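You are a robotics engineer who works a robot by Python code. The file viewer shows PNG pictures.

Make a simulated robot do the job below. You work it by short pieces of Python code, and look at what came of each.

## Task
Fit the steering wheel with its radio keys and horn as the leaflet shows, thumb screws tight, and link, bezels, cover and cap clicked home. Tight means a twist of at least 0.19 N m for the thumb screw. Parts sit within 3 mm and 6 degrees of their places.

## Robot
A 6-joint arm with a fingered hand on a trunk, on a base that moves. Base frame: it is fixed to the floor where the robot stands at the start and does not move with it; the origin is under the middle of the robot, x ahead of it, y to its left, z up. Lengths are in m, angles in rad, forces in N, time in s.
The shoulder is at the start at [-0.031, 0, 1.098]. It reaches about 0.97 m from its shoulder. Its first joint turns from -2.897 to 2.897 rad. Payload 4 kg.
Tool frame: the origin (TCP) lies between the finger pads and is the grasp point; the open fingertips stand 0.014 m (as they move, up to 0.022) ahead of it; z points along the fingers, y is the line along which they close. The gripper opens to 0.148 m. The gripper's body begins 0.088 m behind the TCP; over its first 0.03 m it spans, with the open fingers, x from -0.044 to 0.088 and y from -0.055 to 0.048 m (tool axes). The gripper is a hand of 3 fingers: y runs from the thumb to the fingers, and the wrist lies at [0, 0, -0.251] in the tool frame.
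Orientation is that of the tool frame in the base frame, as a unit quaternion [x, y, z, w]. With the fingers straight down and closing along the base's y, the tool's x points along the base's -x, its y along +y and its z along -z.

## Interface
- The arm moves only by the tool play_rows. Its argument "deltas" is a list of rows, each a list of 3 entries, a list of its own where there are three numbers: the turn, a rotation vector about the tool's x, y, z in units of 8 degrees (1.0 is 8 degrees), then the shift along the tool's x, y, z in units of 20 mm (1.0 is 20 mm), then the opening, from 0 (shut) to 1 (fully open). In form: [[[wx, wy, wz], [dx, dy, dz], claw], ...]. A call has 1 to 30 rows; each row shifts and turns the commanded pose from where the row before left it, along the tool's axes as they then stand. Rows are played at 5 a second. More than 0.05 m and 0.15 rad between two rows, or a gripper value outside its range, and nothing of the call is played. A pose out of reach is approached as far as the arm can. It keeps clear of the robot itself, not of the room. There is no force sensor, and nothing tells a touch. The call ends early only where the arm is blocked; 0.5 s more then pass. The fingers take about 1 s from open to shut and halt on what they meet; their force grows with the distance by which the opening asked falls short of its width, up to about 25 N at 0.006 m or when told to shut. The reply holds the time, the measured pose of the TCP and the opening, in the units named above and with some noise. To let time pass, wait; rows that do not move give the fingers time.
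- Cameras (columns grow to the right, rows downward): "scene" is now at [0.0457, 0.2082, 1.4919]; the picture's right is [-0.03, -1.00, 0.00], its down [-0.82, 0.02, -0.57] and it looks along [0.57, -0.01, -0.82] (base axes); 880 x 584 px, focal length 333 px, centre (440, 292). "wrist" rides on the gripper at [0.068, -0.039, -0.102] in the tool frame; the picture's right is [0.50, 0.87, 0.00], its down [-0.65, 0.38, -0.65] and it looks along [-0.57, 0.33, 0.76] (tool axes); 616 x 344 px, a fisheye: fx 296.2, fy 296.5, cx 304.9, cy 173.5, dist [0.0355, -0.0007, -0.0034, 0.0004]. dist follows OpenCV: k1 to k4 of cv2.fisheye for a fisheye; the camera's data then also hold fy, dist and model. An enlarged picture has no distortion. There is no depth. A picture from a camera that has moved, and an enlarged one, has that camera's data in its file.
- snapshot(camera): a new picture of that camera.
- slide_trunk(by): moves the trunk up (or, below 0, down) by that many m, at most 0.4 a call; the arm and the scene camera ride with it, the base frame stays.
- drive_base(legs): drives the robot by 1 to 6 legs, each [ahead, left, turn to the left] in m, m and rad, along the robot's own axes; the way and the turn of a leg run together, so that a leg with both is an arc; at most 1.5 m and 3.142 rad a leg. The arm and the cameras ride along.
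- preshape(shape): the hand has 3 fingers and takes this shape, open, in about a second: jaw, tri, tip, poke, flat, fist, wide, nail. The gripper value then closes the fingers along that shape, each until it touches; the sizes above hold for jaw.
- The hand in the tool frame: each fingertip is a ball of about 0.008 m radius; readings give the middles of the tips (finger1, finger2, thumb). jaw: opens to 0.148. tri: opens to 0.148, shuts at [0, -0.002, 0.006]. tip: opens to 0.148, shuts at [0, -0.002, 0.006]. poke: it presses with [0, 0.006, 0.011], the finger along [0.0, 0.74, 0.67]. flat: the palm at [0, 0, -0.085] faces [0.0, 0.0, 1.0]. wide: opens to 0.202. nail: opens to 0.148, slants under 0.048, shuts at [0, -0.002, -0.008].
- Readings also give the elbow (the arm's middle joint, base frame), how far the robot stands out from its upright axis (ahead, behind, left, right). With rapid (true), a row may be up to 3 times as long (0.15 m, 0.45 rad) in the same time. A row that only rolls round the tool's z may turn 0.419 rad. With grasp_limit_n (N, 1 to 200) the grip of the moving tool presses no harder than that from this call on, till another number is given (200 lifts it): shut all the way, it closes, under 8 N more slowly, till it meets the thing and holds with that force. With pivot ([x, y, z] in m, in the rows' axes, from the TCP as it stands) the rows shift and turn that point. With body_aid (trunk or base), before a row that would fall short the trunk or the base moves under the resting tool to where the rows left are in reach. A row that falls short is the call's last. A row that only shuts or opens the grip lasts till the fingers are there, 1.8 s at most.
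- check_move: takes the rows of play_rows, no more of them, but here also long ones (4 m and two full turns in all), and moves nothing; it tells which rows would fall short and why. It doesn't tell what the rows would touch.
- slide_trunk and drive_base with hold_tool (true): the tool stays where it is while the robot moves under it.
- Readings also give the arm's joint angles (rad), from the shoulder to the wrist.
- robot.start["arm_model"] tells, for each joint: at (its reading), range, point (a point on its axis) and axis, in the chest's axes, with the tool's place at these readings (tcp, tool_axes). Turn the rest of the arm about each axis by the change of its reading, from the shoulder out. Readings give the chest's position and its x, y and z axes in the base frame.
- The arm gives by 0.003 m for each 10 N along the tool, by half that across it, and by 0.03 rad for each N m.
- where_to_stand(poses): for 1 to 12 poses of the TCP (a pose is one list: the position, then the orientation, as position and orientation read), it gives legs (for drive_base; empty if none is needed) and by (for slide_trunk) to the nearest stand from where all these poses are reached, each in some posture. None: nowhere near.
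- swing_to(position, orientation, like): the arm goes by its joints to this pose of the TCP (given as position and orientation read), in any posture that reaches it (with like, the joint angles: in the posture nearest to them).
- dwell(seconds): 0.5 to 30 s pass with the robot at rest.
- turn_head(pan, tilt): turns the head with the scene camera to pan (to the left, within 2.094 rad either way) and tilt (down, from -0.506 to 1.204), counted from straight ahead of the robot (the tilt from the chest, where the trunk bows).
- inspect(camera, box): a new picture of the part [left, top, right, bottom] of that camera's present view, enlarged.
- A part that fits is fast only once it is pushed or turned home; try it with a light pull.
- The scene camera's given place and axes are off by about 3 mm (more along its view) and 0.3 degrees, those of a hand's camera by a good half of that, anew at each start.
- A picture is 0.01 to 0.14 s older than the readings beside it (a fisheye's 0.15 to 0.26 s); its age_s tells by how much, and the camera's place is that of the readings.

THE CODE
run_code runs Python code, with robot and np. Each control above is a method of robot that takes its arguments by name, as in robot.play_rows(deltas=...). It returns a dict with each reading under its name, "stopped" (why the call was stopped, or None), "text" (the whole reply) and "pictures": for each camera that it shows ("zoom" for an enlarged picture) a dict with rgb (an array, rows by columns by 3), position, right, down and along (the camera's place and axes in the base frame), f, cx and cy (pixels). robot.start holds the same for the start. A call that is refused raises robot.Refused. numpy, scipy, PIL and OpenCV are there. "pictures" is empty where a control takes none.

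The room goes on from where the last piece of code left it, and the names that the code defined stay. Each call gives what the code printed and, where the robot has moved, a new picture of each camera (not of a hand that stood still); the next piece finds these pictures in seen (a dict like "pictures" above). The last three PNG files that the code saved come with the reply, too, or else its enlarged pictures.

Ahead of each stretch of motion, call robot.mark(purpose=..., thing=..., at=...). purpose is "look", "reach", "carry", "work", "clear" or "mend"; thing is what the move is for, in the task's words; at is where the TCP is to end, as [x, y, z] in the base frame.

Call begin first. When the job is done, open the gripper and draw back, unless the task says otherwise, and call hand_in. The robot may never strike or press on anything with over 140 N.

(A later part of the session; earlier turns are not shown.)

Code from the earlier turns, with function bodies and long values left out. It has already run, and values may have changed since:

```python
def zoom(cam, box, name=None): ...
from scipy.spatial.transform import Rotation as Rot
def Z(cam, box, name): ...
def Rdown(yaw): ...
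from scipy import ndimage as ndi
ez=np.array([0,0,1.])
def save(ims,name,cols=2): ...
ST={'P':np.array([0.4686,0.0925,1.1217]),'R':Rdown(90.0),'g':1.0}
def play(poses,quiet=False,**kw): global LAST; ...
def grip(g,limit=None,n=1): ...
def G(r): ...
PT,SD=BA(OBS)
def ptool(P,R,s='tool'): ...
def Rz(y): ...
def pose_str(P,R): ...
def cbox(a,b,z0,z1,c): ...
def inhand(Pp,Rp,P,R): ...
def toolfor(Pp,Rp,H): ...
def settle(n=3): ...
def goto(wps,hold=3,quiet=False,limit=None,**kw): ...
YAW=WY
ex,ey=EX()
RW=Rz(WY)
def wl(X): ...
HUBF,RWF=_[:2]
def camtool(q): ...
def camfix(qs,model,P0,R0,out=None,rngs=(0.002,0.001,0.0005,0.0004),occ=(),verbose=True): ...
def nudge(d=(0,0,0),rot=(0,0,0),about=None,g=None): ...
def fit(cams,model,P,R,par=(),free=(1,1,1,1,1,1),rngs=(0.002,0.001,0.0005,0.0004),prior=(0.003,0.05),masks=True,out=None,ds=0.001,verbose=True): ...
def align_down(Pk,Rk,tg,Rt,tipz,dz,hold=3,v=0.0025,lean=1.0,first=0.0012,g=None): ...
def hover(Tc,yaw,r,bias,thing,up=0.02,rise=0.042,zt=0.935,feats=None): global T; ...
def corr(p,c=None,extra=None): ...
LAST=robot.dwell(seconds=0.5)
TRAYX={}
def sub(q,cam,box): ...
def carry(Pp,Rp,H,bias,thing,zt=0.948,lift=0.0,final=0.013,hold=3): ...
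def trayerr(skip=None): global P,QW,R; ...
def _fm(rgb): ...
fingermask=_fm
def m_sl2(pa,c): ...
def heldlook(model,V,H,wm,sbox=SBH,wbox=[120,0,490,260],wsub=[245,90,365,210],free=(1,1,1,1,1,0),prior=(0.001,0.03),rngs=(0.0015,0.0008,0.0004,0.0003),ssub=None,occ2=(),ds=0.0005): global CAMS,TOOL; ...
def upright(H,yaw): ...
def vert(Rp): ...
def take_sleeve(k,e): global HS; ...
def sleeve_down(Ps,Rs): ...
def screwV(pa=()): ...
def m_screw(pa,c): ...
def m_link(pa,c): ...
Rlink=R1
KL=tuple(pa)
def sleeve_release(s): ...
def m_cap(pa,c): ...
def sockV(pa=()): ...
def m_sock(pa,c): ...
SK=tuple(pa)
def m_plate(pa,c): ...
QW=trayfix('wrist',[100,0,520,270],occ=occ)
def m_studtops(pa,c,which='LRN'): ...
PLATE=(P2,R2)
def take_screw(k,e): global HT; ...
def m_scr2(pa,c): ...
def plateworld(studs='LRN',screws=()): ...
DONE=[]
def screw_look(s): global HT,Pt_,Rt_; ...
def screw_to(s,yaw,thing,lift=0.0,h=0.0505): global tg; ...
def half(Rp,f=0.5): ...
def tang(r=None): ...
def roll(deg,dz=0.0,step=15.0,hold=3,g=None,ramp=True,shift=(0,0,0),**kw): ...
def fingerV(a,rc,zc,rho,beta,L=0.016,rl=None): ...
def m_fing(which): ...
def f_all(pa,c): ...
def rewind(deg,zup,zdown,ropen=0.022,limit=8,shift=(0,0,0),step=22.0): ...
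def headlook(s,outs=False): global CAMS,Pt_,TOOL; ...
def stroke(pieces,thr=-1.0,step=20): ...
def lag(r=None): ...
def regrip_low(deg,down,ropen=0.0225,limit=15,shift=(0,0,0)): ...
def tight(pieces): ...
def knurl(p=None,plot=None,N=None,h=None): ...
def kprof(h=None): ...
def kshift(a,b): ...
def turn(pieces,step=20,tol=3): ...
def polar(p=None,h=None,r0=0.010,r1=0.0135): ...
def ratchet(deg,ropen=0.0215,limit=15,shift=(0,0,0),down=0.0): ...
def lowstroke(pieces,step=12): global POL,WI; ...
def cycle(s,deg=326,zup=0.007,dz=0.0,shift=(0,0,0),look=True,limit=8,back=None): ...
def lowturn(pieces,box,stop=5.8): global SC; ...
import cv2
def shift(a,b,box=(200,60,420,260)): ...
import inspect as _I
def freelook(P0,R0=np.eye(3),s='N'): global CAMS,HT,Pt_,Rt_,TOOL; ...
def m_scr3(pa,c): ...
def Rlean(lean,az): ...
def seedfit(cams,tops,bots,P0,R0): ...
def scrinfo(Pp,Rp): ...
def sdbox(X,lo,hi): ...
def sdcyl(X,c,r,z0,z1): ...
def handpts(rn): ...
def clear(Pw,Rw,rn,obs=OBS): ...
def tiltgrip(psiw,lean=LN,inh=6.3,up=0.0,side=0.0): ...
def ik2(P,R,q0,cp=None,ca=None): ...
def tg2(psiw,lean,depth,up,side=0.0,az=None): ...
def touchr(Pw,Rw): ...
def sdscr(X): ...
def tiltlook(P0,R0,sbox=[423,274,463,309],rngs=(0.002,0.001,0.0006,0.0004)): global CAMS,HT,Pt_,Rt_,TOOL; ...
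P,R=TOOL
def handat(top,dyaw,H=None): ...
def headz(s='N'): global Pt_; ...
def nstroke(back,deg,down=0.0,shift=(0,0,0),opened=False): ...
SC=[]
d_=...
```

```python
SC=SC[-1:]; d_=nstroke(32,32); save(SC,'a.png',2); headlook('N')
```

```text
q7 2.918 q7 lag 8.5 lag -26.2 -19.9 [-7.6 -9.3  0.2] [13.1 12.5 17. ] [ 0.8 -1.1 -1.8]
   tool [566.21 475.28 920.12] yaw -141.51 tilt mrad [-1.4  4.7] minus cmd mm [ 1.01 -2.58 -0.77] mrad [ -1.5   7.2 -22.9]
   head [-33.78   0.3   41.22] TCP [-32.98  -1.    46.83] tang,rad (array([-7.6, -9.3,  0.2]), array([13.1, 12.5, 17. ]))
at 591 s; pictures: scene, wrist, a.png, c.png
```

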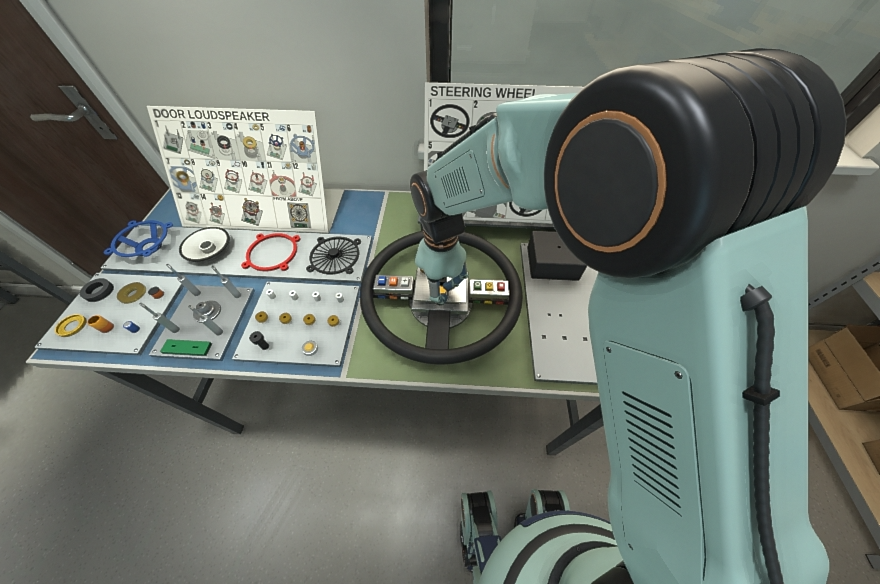

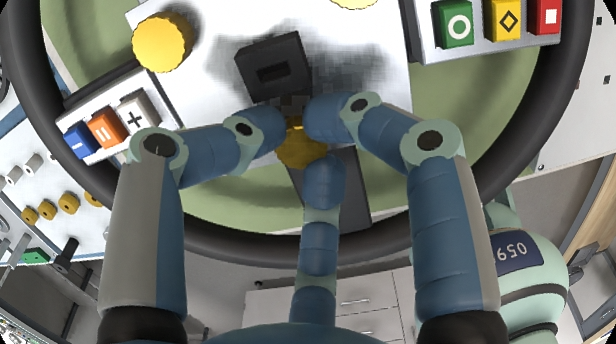

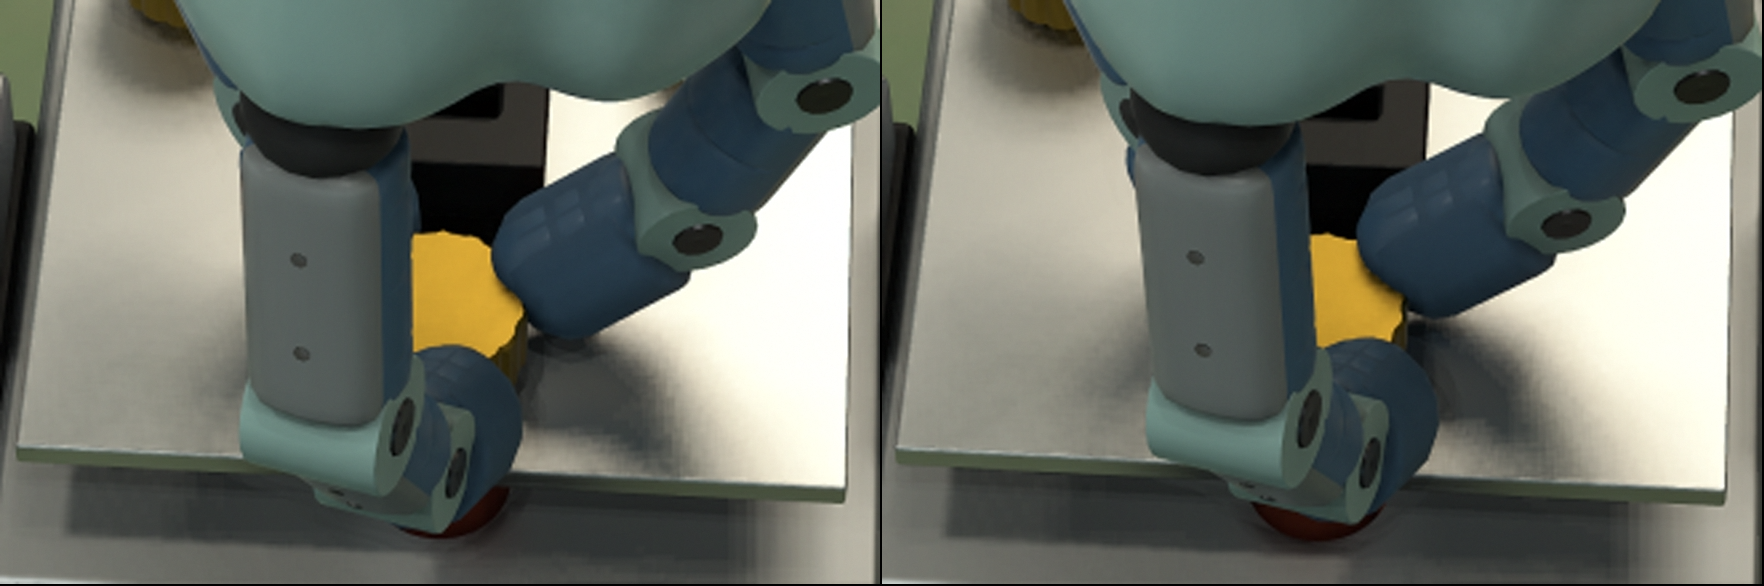

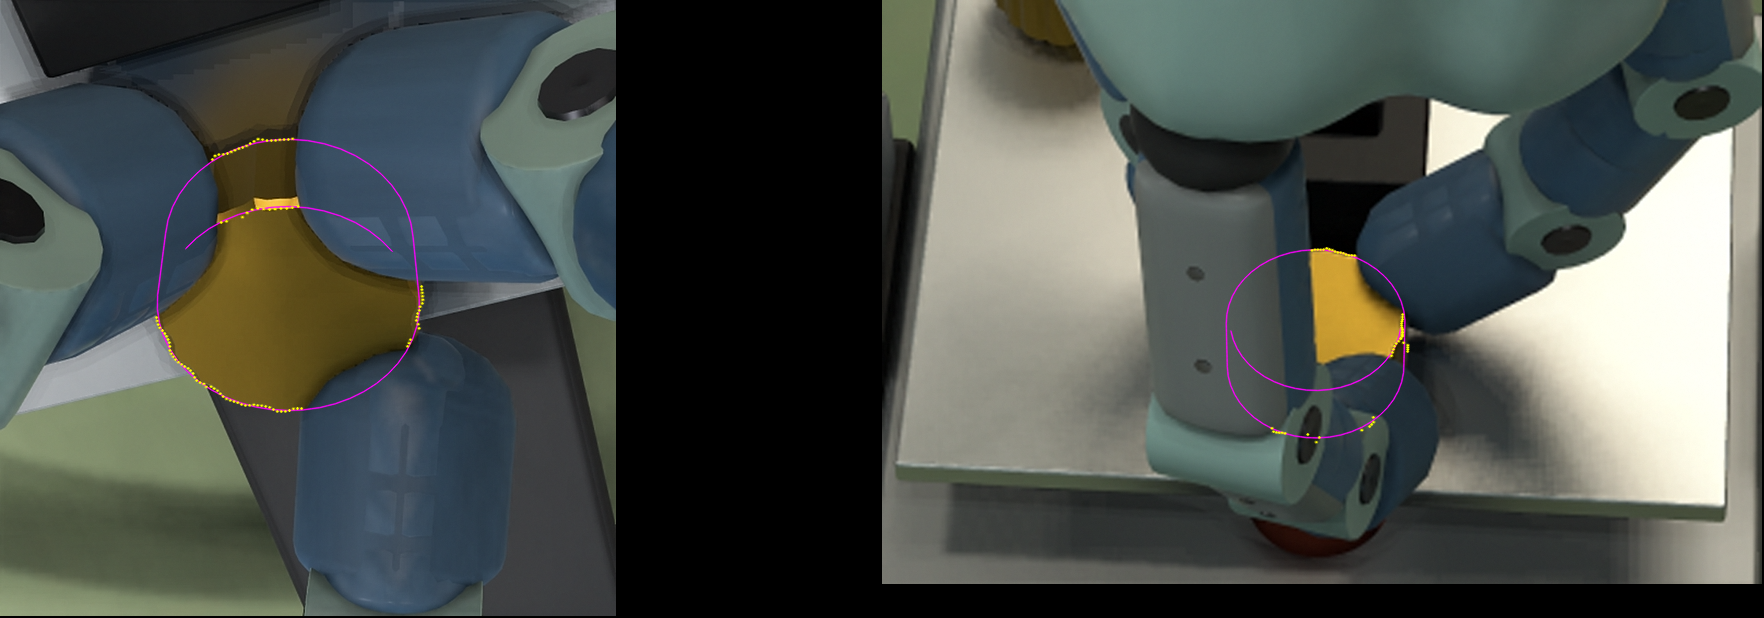

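```python
DONE.append('N')
robot.mark(purpose='clear',thing='third thumb screw',at=(ST['P']+ez*0.025).tolist())
P0,R0=ST['P'].copy(),ST['R'].copy(); g=G(0.021)
play([(P0,R0,g)],quiet=True,grasp_limit_n=25)
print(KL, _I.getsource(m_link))
Tl=np.r_[(PT['link']+ey*0.0018)[:2],0.8503]
e=hover(Tl,-90+YAW+0.8,0.0205,(-0.005,-0.0015,0),'link',up=0.016,rise=0.022,zt=0.942)
print(np.degrees(Rot.from_matrix(Rdown(-90+YAW)@R.T).as_rotvec()))
```

```text
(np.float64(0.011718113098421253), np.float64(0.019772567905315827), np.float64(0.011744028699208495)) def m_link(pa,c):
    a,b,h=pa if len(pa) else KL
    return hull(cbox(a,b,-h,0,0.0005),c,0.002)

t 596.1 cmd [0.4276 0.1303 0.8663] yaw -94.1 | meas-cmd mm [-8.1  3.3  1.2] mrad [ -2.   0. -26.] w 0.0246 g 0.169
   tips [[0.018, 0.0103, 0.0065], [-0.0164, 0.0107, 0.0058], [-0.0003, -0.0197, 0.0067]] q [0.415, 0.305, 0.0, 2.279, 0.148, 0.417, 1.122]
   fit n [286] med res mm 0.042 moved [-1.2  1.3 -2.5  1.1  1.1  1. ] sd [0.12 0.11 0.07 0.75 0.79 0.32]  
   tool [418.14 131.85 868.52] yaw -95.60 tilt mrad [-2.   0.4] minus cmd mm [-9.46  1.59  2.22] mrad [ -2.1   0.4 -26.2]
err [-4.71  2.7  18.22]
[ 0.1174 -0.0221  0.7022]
at 596 s; pictures: scene, wrist, 1141_zoom.png
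```

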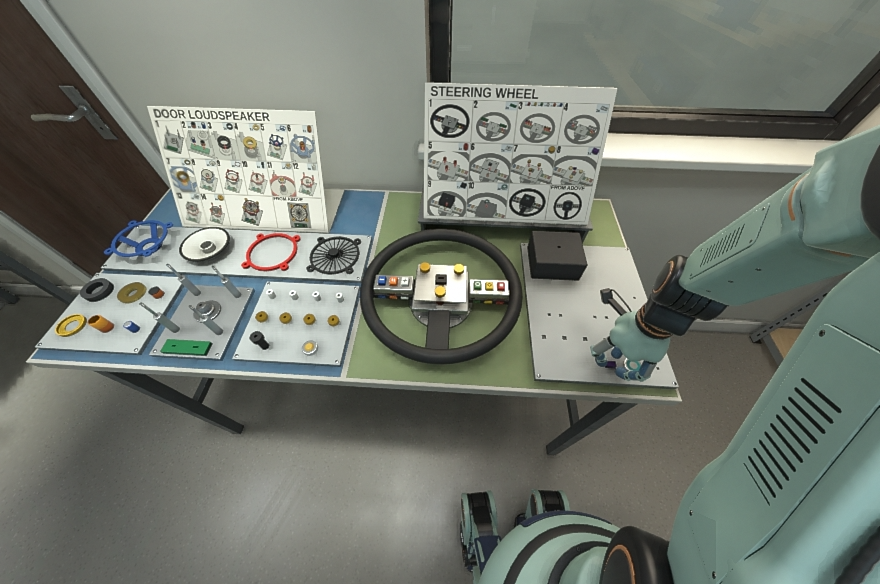

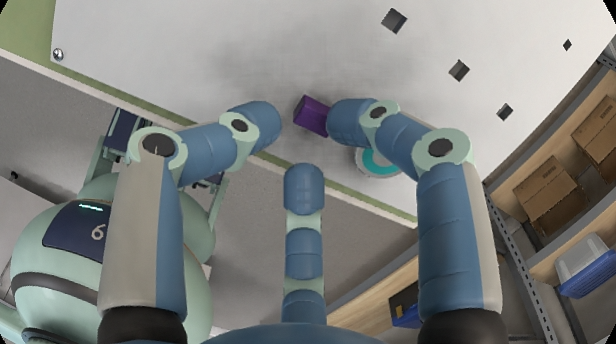

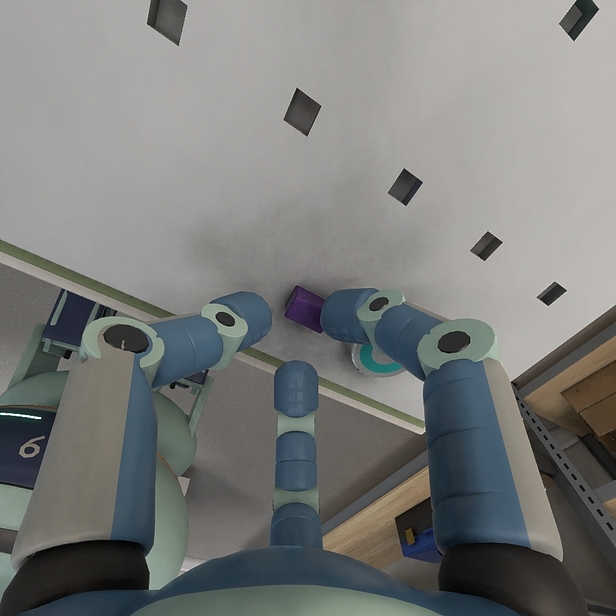

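```python
Z('scene',[515,135,615,190],'a'); Z('scene',[422,175,600,228],'b'); Z('scene',[405,250,477,312],'c')
q=sub(QW,'wrist',[265,65,365,165]); P1,R1,_=fit([q],m_link,PT['link'],Rlink,free=(1,1,0,0,0,1),rngs=(0.002,0.001,0.0005,0.0004),prior=(0.001,0.03),ds=0.0005); print(pose_str(P1,R1),PT['link'],LAST['text'])
```

```text
fit n [114] med res mm 0.024 moved [0.  0.1 0.  0.  0.  4.4] sd [0.03 0.05 5.98]  
P [422.46 127.03 844.25] yaw -4.74  z-axis lean (along ex,ey) deg [0. 0.] [0.4224 0.127  0.8442] time_s: 596.1
position: [0.4195, 0.1336, 0.8675]
orientation: [0.999, -0.049, 0.0, 0.001]
width: 0.0246
shape: jaw
fingertips: [[0.018, 0.0103, 0.0065], [-0.0164, 0.0107, 0.0058], [-0.0003, -0.0197, 0.0067]]
joint angles: [0.415, 0.305, 0.0, 2.279, 0.148, 0.417, 1.122]
elbow: [0.268, 0.2197, 1.417]
joints allow a turn about the tool's z of: [1.92, -4.014]
trunk travel left (down, up): [-0.25, 0.067]
robot x, y, heading: [0.1097, 0.2793, -0.003]
stands out: [0.407, 0.293, 0.336, 0.26]
chest position: [0.0505, 0.2804, 1.103]
chest axes: [[0.988, 0.0, -0.1544], [0.0, 1.0, 0.0], [0.1544, 0.0, 0.988]]
head pan, tilt: [-0.026, 0.963]
at 596 s; pictures: a.png, b.png, c.png
```

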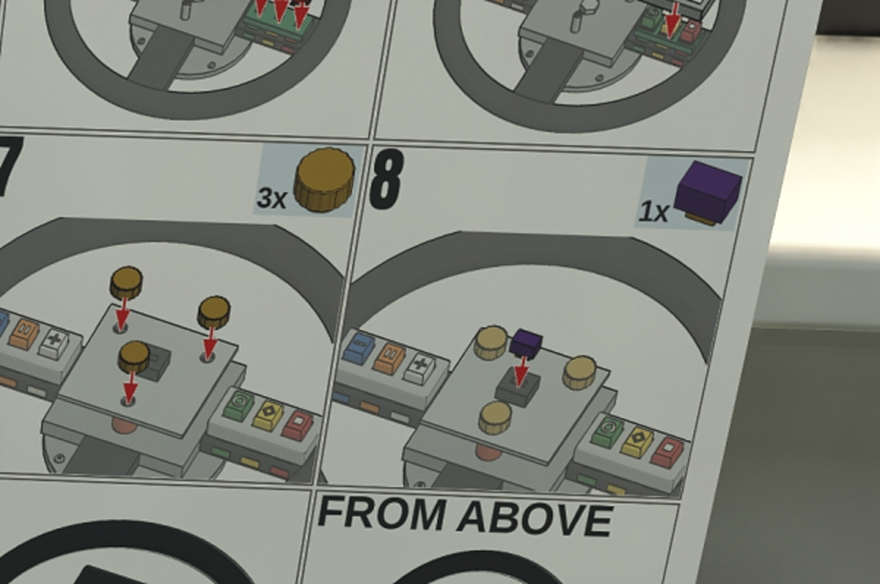

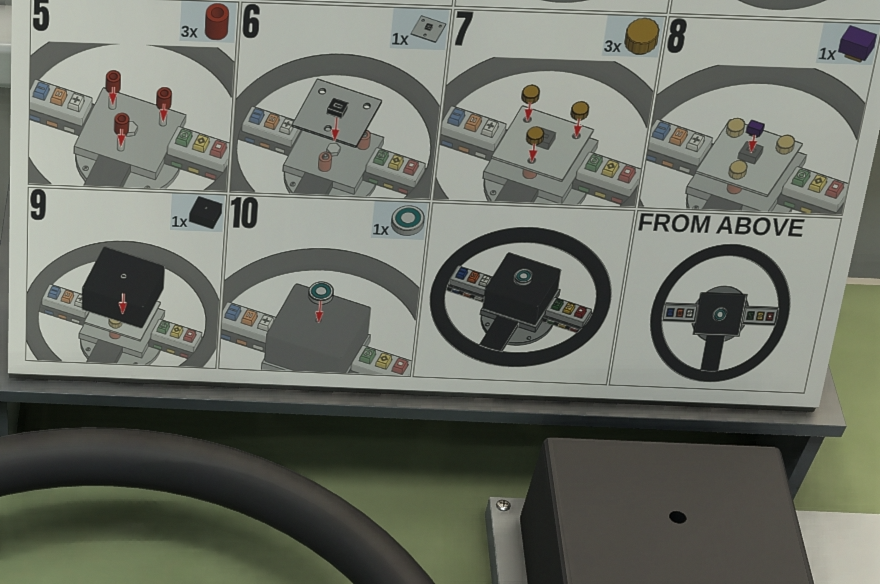

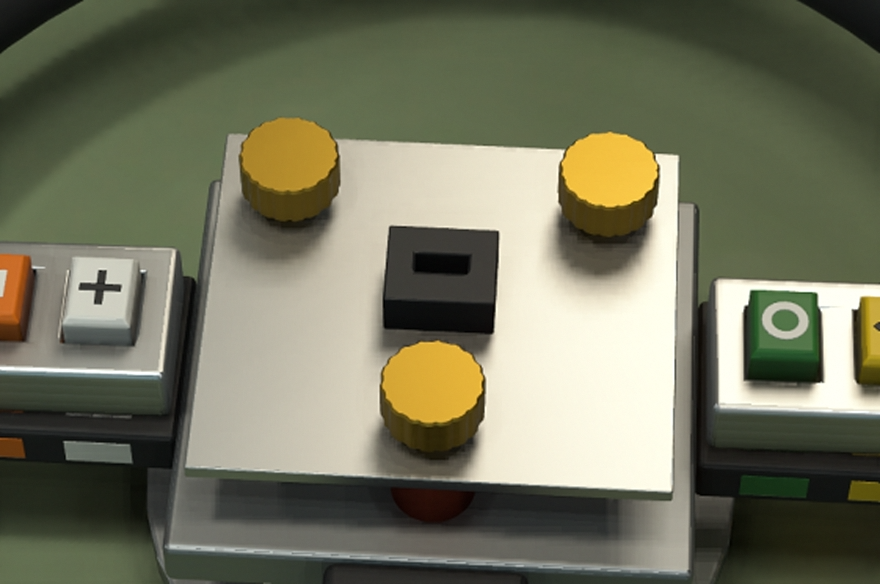

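```python
a=nudge((-e[0],-e[1],-0.005),rot=(0,0,0.85)); b=nudge((-e[0],-e[1],-e[2]+0.0003),rot=(0,0,0.85))
goto([a,b],v=0.006,vstart=0.004,vend=0.002,acc=0.002,blend=0.002,hold=2,quiet=True)
e=trayerr(('link',))
```

```text
fit n [302] med res mm 0.036 moved [0.2 0.3 0.  0.9 0.1 0.3] sd [0.09 0.1  0.06 0.73 0.72 0.33]  
   tool [423.   127.85 849.65] yaw -94.76 tilt mrad [-3.1 -2.2] minus cmd mm [-9.06  0.7   1.26] mrad [ -3.1  -2.2 -26.4]
err [ 0.48 -0.86 -0.65]
at 598 s; pictures: scene, wrist, 1148_zoom.png
```

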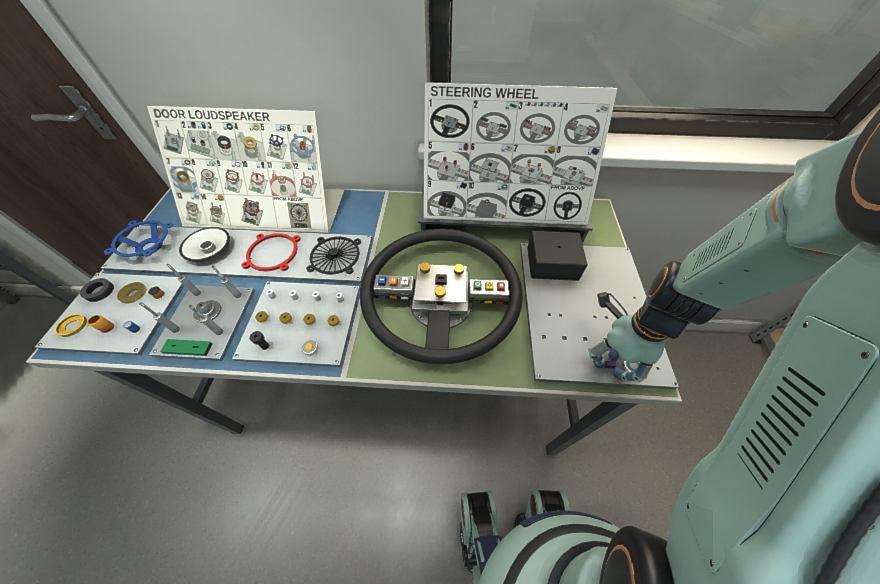

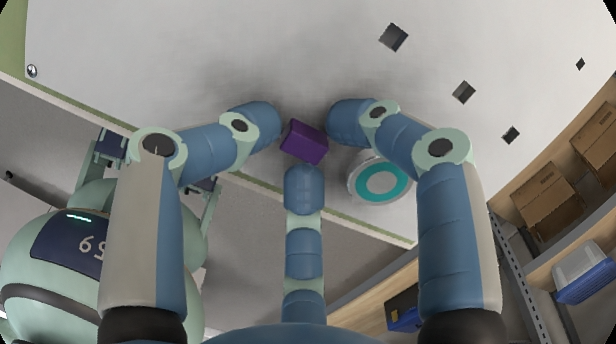

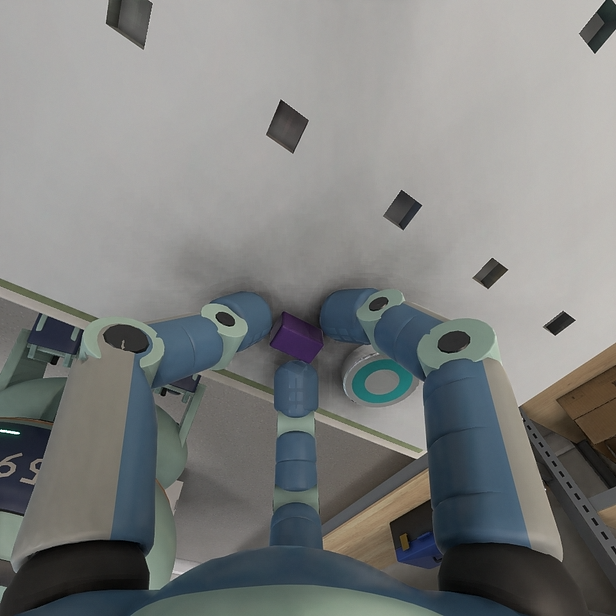

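```python
play([nudge((-0.0004,0.0008,0.0004))]*2,quiet=True); grip(G(0.0125),limit=12); play(settle(2))
trayerr(('link',)); q=sub(QW,'wrist',[260,95,350,185])
P1,R1,_=fit([q],m_link,PT['link'],Rlink,free=(1,1,0,0,0,1),rngs=(0.002,0.001,0.0005,0.0004),prior=(0.001,0.05),ds=0.0004,out='c.png'); print(pose_str(P1,R1))
HL=inhand(P1,R1,P,R); print('in hand',(HL[0]*1e3).round(2),tang()); del TRAYX['link']
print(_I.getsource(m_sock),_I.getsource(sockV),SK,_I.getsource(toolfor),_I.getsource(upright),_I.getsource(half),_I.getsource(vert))
```

```text
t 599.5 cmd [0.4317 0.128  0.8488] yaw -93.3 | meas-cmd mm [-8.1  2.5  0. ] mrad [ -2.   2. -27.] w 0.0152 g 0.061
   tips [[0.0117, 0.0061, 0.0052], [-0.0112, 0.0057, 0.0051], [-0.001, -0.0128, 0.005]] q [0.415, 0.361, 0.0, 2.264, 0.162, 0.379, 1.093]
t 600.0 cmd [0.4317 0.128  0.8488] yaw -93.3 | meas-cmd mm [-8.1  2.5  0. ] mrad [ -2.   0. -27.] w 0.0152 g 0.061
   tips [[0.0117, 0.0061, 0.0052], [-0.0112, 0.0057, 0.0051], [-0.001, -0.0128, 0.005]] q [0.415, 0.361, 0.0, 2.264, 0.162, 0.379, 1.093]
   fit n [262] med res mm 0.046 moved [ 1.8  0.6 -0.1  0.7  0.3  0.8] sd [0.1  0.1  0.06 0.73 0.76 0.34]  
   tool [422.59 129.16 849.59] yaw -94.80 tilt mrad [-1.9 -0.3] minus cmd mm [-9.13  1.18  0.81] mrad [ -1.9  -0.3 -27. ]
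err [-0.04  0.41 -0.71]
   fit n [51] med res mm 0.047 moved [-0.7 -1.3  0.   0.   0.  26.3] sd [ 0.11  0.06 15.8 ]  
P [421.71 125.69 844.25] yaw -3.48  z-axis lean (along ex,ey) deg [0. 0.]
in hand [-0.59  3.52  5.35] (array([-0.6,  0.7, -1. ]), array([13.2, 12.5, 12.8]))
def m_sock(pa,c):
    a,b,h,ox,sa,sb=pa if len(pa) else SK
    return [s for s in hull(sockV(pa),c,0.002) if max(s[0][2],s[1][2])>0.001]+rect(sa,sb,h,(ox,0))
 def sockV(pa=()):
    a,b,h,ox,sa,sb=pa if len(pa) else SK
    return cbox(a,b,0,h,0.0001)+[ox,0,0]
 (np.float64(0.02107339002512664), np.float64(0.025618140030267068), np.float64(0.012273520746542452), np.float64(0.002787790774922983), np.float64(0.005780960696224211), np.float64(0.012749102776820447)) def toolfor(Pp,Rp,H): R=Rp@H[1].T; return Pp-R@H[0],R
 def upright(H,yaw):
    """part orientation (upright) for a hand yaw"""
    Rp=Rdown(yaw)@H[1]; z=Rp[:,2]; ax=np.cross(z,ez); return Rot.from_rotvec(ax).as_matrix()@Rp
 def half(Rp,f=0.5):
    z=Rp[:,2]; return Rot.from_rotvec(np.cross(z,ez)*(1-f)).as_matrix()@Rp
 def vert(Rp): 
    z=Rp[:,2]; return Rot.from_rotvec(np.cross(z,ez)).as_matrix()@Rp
at 600 s; pictures: scene, wrist, c.png
```

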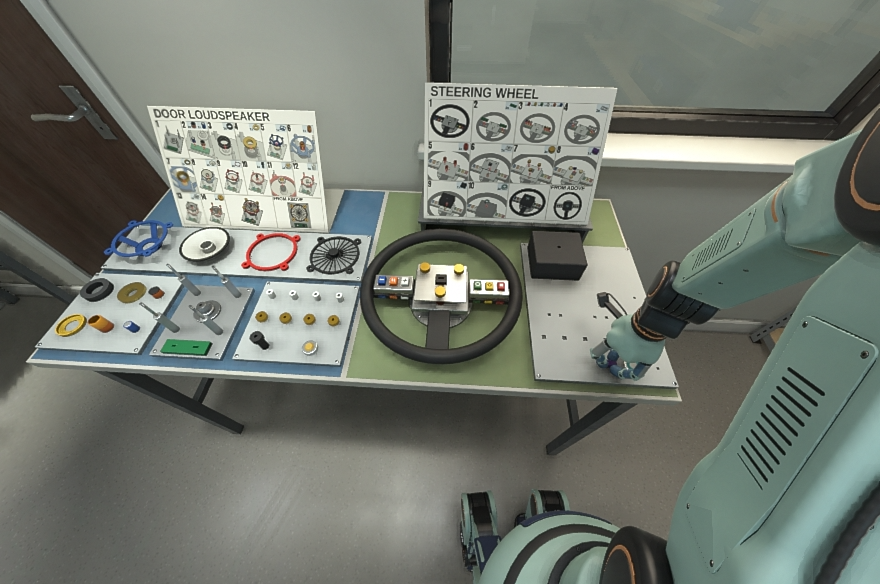

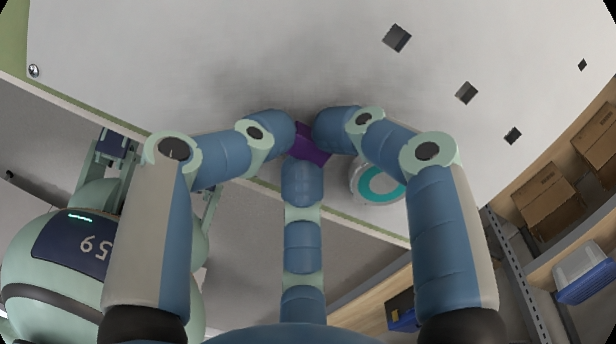

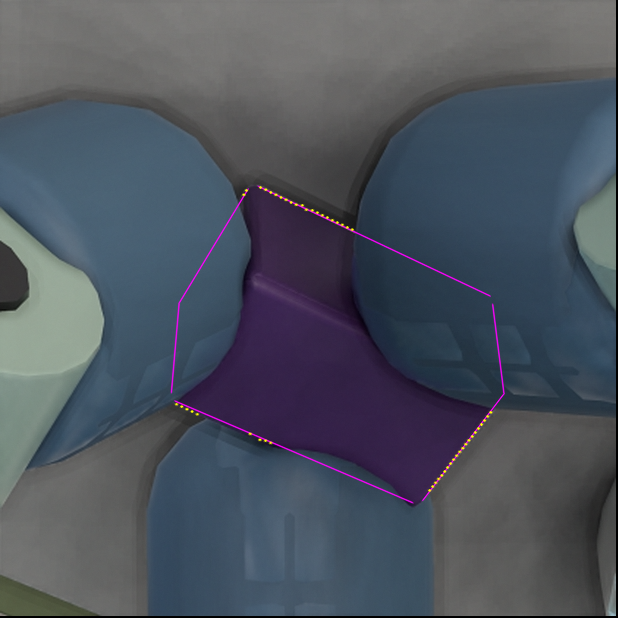

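```python
SOCK=PLATE[0]+PLATE[1]@[SK[3],0,SK[2]]; RS=PLATE[1]; print(wl(SOCK)*1e3,pose_str(SOCK,RS))
VL=cbox(KL[0],KL[1],-KL[2],0,0.0005)
carry(SOCK+ez*(KL[2]+0.016),Rz(0.9)@RS,HL,(-0.0003,-0.0018,0.0),'link',zt=0.958,lift=0.022,final=0.016)
Pk,Rk,HL=heldlook(m_link,VL,HL,plateworld(screws=DONE),sbox=[385,245,495,325],wsub=[260,95,350,185],free=(1,1,1,1,1,1),prior=(0.002,0.06),rngs=(0.002,0.001,0.0005,0.0004),ssub=[425,257,460,287],ds=0.0004)
```

```text
[ 3.0758  0.0708 38.1735] P [602.22 473.27 911.47] yaw -4.50  z-axis lean (along ex,ey) deg [0. 0.]
t 604.5 cmd [0.6034 0.4785 0.9446] yaw -94.9 | meas-cmd mm [ 2.1 -3.3 -0.6] mrad [ -2.  -2. -26.] w 0.0151 g 0.061
   tips [[0.0118, 0.0075, 0.0051], [-0.0111, 0.0069, 0.0052], [0.0003, -0.0114, 0.0037]] q [-0.374, 0.518, 0.0, 1.545, -0.075, 0.935, 2.096]
   fit n [371] med res mm 0.095 moved [-1.3  0.6  0.6 -1.4 -1.9 -3.5] sd [0.06 0.09 0.1  0.41 0.47 0.42]  
   tool [604.34 475.87 944.55] yaw -96.22 tilt mrad [-1.4  1.5] minus cmd mm [ 0.93 -2.67 -0.01] mrad [  0.5   1.7 -22.8]
   fit n [522] med res mm 0.107 moved [-0.1  0.7  0.5 -0.1 -0.  -0.4] sd [0.23 0.28 0.22 0.32 0.36 0.28]  
   fit n [47, 39] med res mm 0.058 moved [  0.3  -1.3   0.9  13.3 -14.  -10.2] sd [ 0.24  0.17  0.14 18.91 37.73 12.93]  
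   part P [603.71 471.13 940.08] yaw -5.49  z-axis lean (along ex,ey) deg [-0.64 -0.85] wheel frame [ 4.74 -1.93 66.79] in hand [-0.11  4.78  4.47]
at 605 s; pictures: scene, wrist, a.png, b.png, c.png
```

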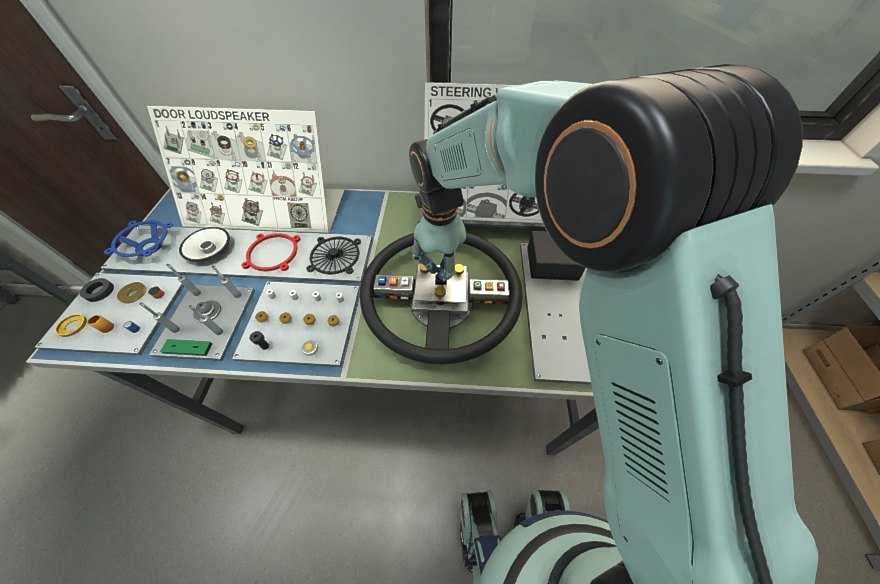

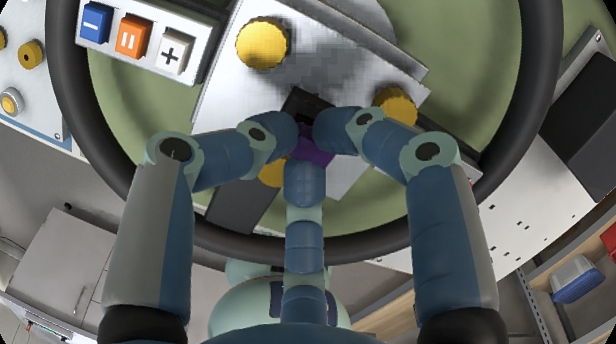

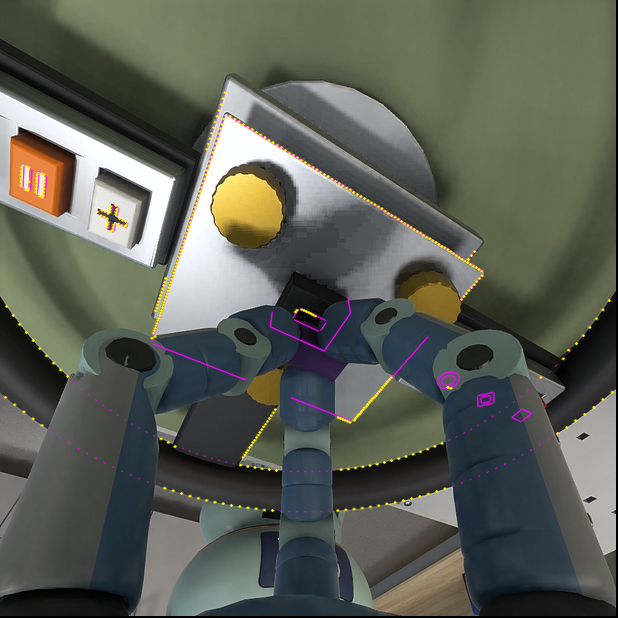

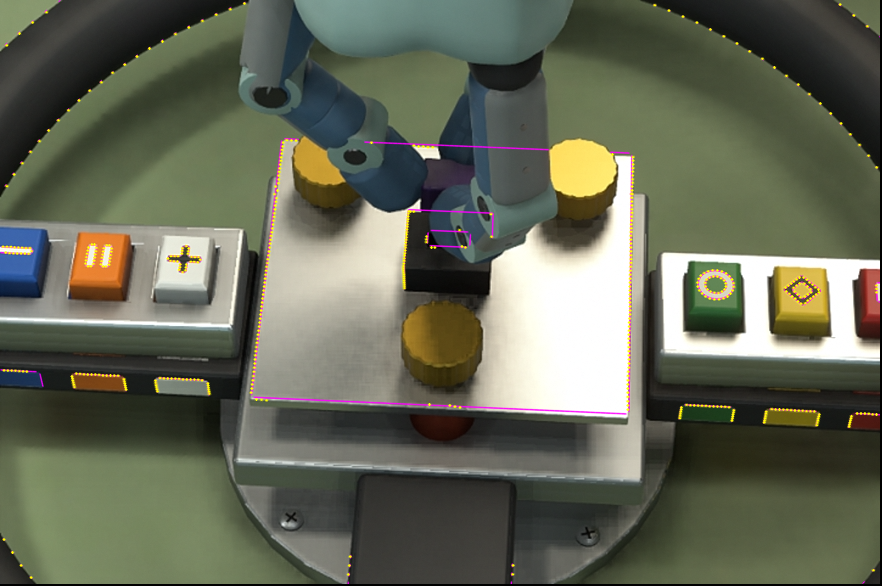

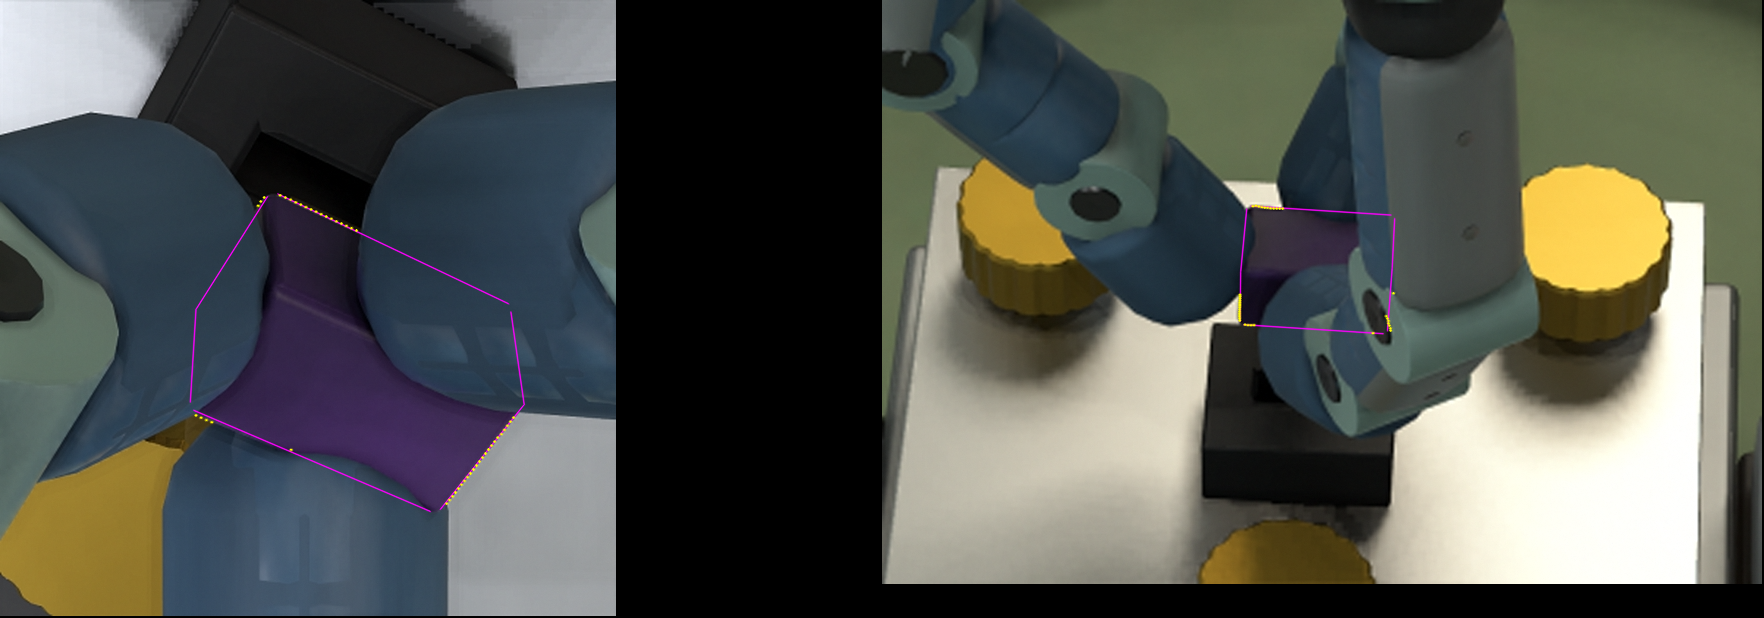

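```python
def m_link2(pa,c):
    a,b,h=KL; S=m_link((),c); sx=np.sign(c[0])
    return S+[((sx*(a/2-0.00025),-b/2+0.001,-0.0001),(sx*(a/2-0.00025),b/2-0.001,-0.0001))]
def enh(q,gam=0.55): return dict(q,rgb=(255*(q['rgb']/255.)**gam).astype(np.uint8))
ws=zoom('wrist',[280,105,340,175]); sc=zoom('scene',[431,262,453,284]); save([enh(ws)['rgb'],enh(sc)['rgb']],'a.png',2)
Pk2,Rk2,_=fit([CAMS[0],CAMS[1]],m_link2,Pk,Rk,free=(1,1,1,1,1,1),rngs=(0.0008,0.0005,0.0004),prior=(0.002,0.06),ds=0.0003,out='c.png'); print(pose_str(Pk2,Rk2),wl(Pk2)*1e3)
```

```text
fit n [87, 78] med res mm 0.048 moved [ -0.2  -0.6  -0.5  54.5  -4.3 -12. ] sd [ 0.07  0.11  0.09 11.41  6.53  7.96]  
P [603.54 470.54 939.61] yaw -6.21  z-axis lean (along ex,ey) deg [-0.65 -3.97] [ 4.6205 -2.5372 66.3204]
at 605 s; pictures: a.png, c.png
```

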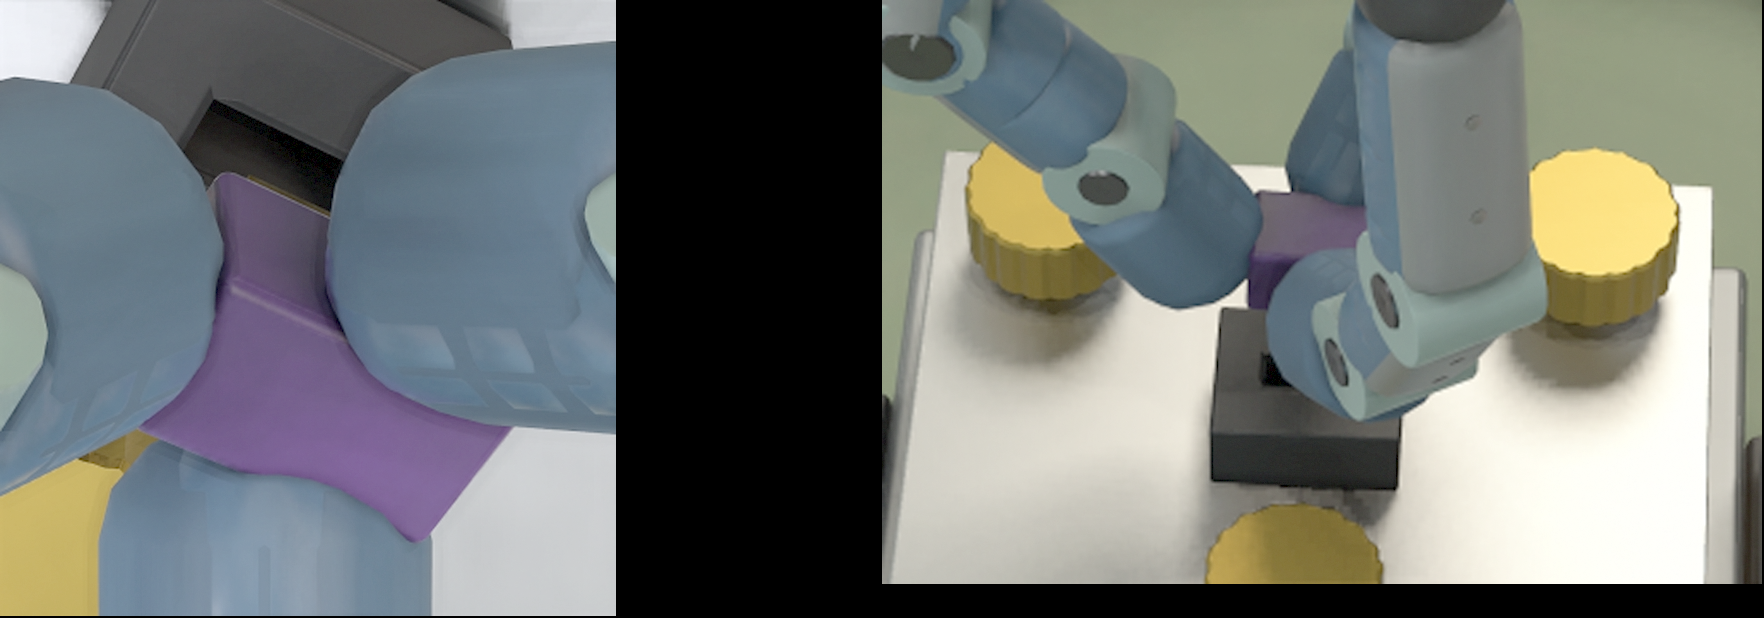

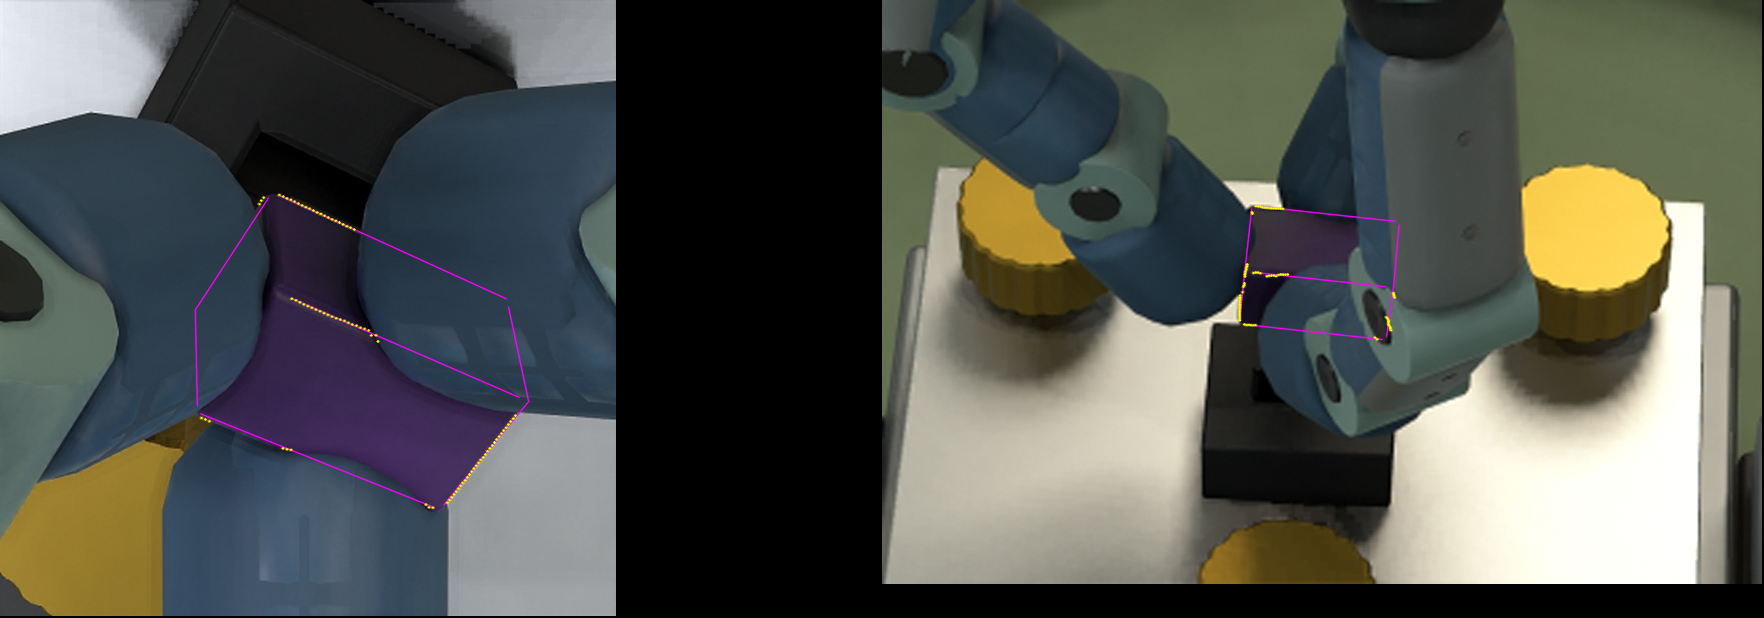

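```python
def purplemask(rgb):
    f=cv2.GaussianBlur(rgb,(0,0),1.0).astype(int); p=(f[...,0]>f[...,1]+2)&(f[...,2]>f[...,1]+6); p=ndi.binary_opening(p,iterations=2)
    h=cv2.cvtColor(cv2.GaussianBlur(rgb,(0,0),1.2),cv2.COLOR_RGB2HSV).astype(int); m=(h[...,0]>97)&(h[...,0]<109)&(h[...,1]>50)&(h[...,1]<165)
    return ~ndi.binary_dilation(p,iterations=6)|ndi.binary_dilation(ndi.binary_opening(m,iterations=2),iterations=2)
def linkfit(P0,R0,prior=(0.002,0.05),free=(1,1,1,1,1,1),rngs=(0.001,0.0006,0.0004)):
    global fingermask
    qs=[enh(sub(CAMS0[0],'wrist',[275,100,345,180]),0.7),enh(sub(CAMS0[1],'scene',[429,262,455,288]),0.7)]
    fingermask=purplemask
    try: Pp,Rp,_=fit(qs,m_link,P0,R0,free=free,rngs=rngs,prior=prior,ds=0.00025,out='c.png')
    finally: fingermask=_fm
    print(pose_str(Pp,Rp),(wl(Pp)*1e3).round(2),'blade tip off',(RW.T@(Pp+Rp@[0,0,-0.018]-SOCK)*1e3).round(2)); return Pp,Rp
CAMS0=CAMS; Pk3,Rk3=linkfit(Pk,Rk); Pk4,Rk4=linkfit(Pk2,Rk2)
```

```text
fit n [105, 78] med res mm 0.068 moved [ -0.2  -0.6  -0.4  56.   -3.4 -12.7] sd [ 0.16  0.1   0.09 10.36 25.26  8.15]  
P [603.54 470.53 939.64] yaw -6.25  z-axis lean (along ex,ey) deg [-0.59 -4.05] [ 4.63 -2.55 66.35] blade tip off [ 1.74 -1.34 10.22]
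   fit n [104, 77] med res mm 0.077 moved [-0.  -0.1 -0.   9.4  6.3 -6.3] sd [ 0.16  0.09  0.08  9.25 25.87  7.47]  
P [603.53 470.45 939.56] yaw -6.58  z-axis lean (along ex,ey) deg [-0.27 -4.47] [ 4.62 -2.62 66.27] blade tip off [ 1.63 -1.29 10.15]
at 605 s; pictures: c.png
```

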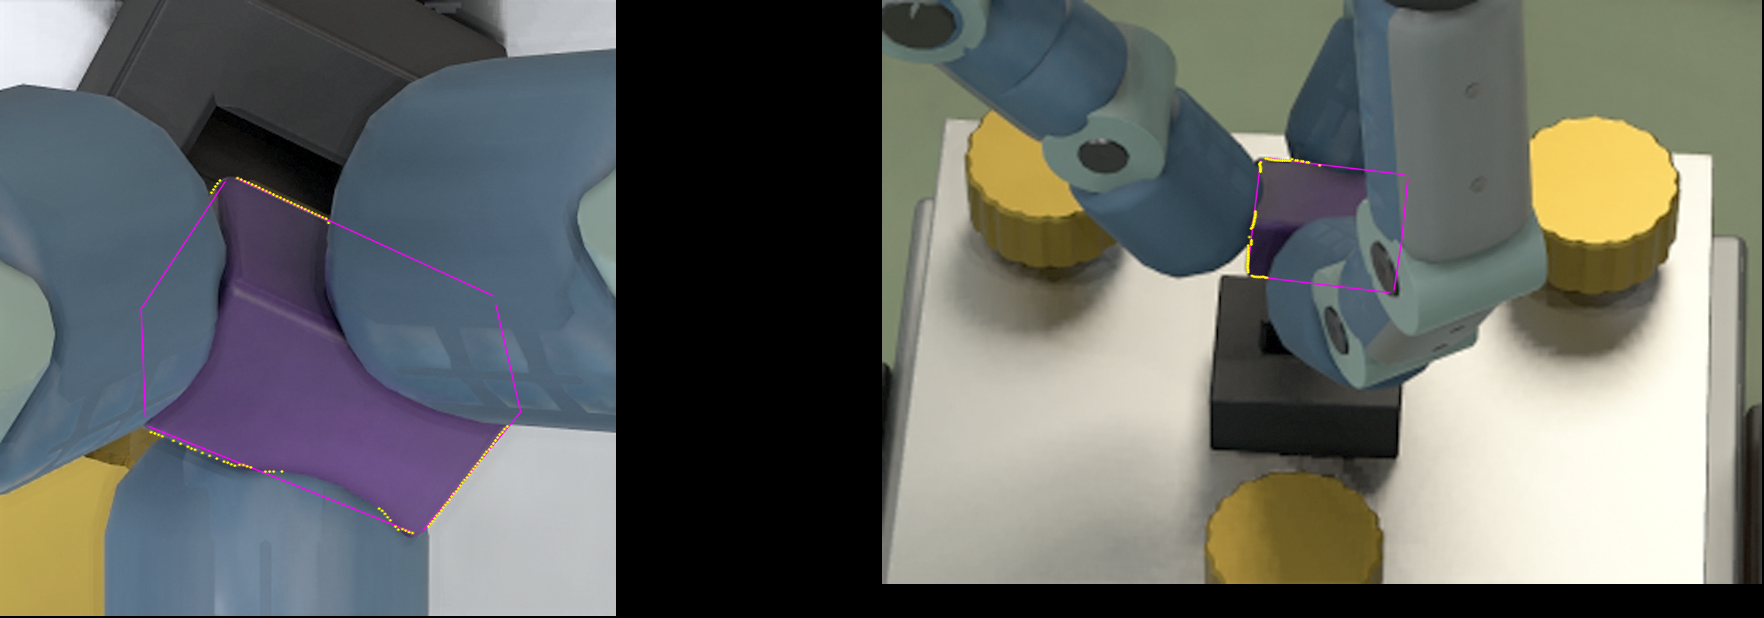

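```python
Rm=Rot.from_matrix([Rk3,Rk4]).mean().as_matrix(); Pk=(Pk3+Pk4)/2
align_down(Pk,Rm,SOCK,RS,-0.018,0.007,lean=0.85,first=0.003)
def linklook():
    global CAMS0,TOOL,HL,Pk,Rk
    wm=plateworld(screws=DONE); qw=corr(zoom('wrist',[120,0,490,260])); P,R=camtool(qw); occ=[VL@(R@HL[1]).T+P+R@HL[0]]
    qw,=camfix([qw],wm,HUBF,RWF,occ=occ,out='a.png',rngs=(0.003,0.002,0.001,0.0005,0.0004),verbose=False); P,R=camtool(qw); ptool(P,R)
    qs,=camfix([corr(zoom('scene',[385,245,495,325]))],wm,HUBF,RWF,occ=occ,rngs=(0.0015,0.0008,0.0004),verbose=False)
    CAMS0=[qw,qs]; TOOL=(P,R); Pk,Rk=linkfit(P+R@HL[0],R@HL[1],prior=(0.001,0.025)); HL=inhand(Pk,Rk,P,R); print('in hand',(HL[0]*1e3).round(2),'TCP',(wl(P)*1e3).round(2))
HL=inhand(Pk,Rm,*TOOL); linklook()
```

```text
t 606.0 cmd [0.6018 0.4814 0.9371] yaw -93.0 | meas-cmd mm [ 1.  -1.5  0.2] mrad [  3.  -7. -27.] w 0.0154 g 0.061
   tips [[0.011, 0.0067, 0.0053], [-0.0111, 0.0069, 0.0052], [0.0003, -0.0114, 0.0037]] q [-0.403, 0.545, 0.0, 1.525, -0.141, 0.963, 2.133]
   tool [601.68 479.09 936.88] yaw -94.40 tilt mrad [-59.9   8.2] minus cmd mm [-0.17 -2.31 -0.21] mrad [  4.7  -2.7 -24.4]
   fit n [93, 85] med res mm 0.069 moved [-0.  -0.2  0.1 11.4 -2.2  1.6] sd [ 0.13  0.07  0.08  8.15 19.51  8.95]  
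P [601.   473.2  932.38] yaw -4.49  z-axis lean (along ex,ey) deg [-0.27 -1.57] [ 1.87 -0.1  59.08] blade tip off [-1.12  0.32  2.92]
in hand [-0.2   5.64  4.85] TCP [ 2.04  5.82 63.58]
at 606 s; pictures: scene, wrist, a.png, c.png
```

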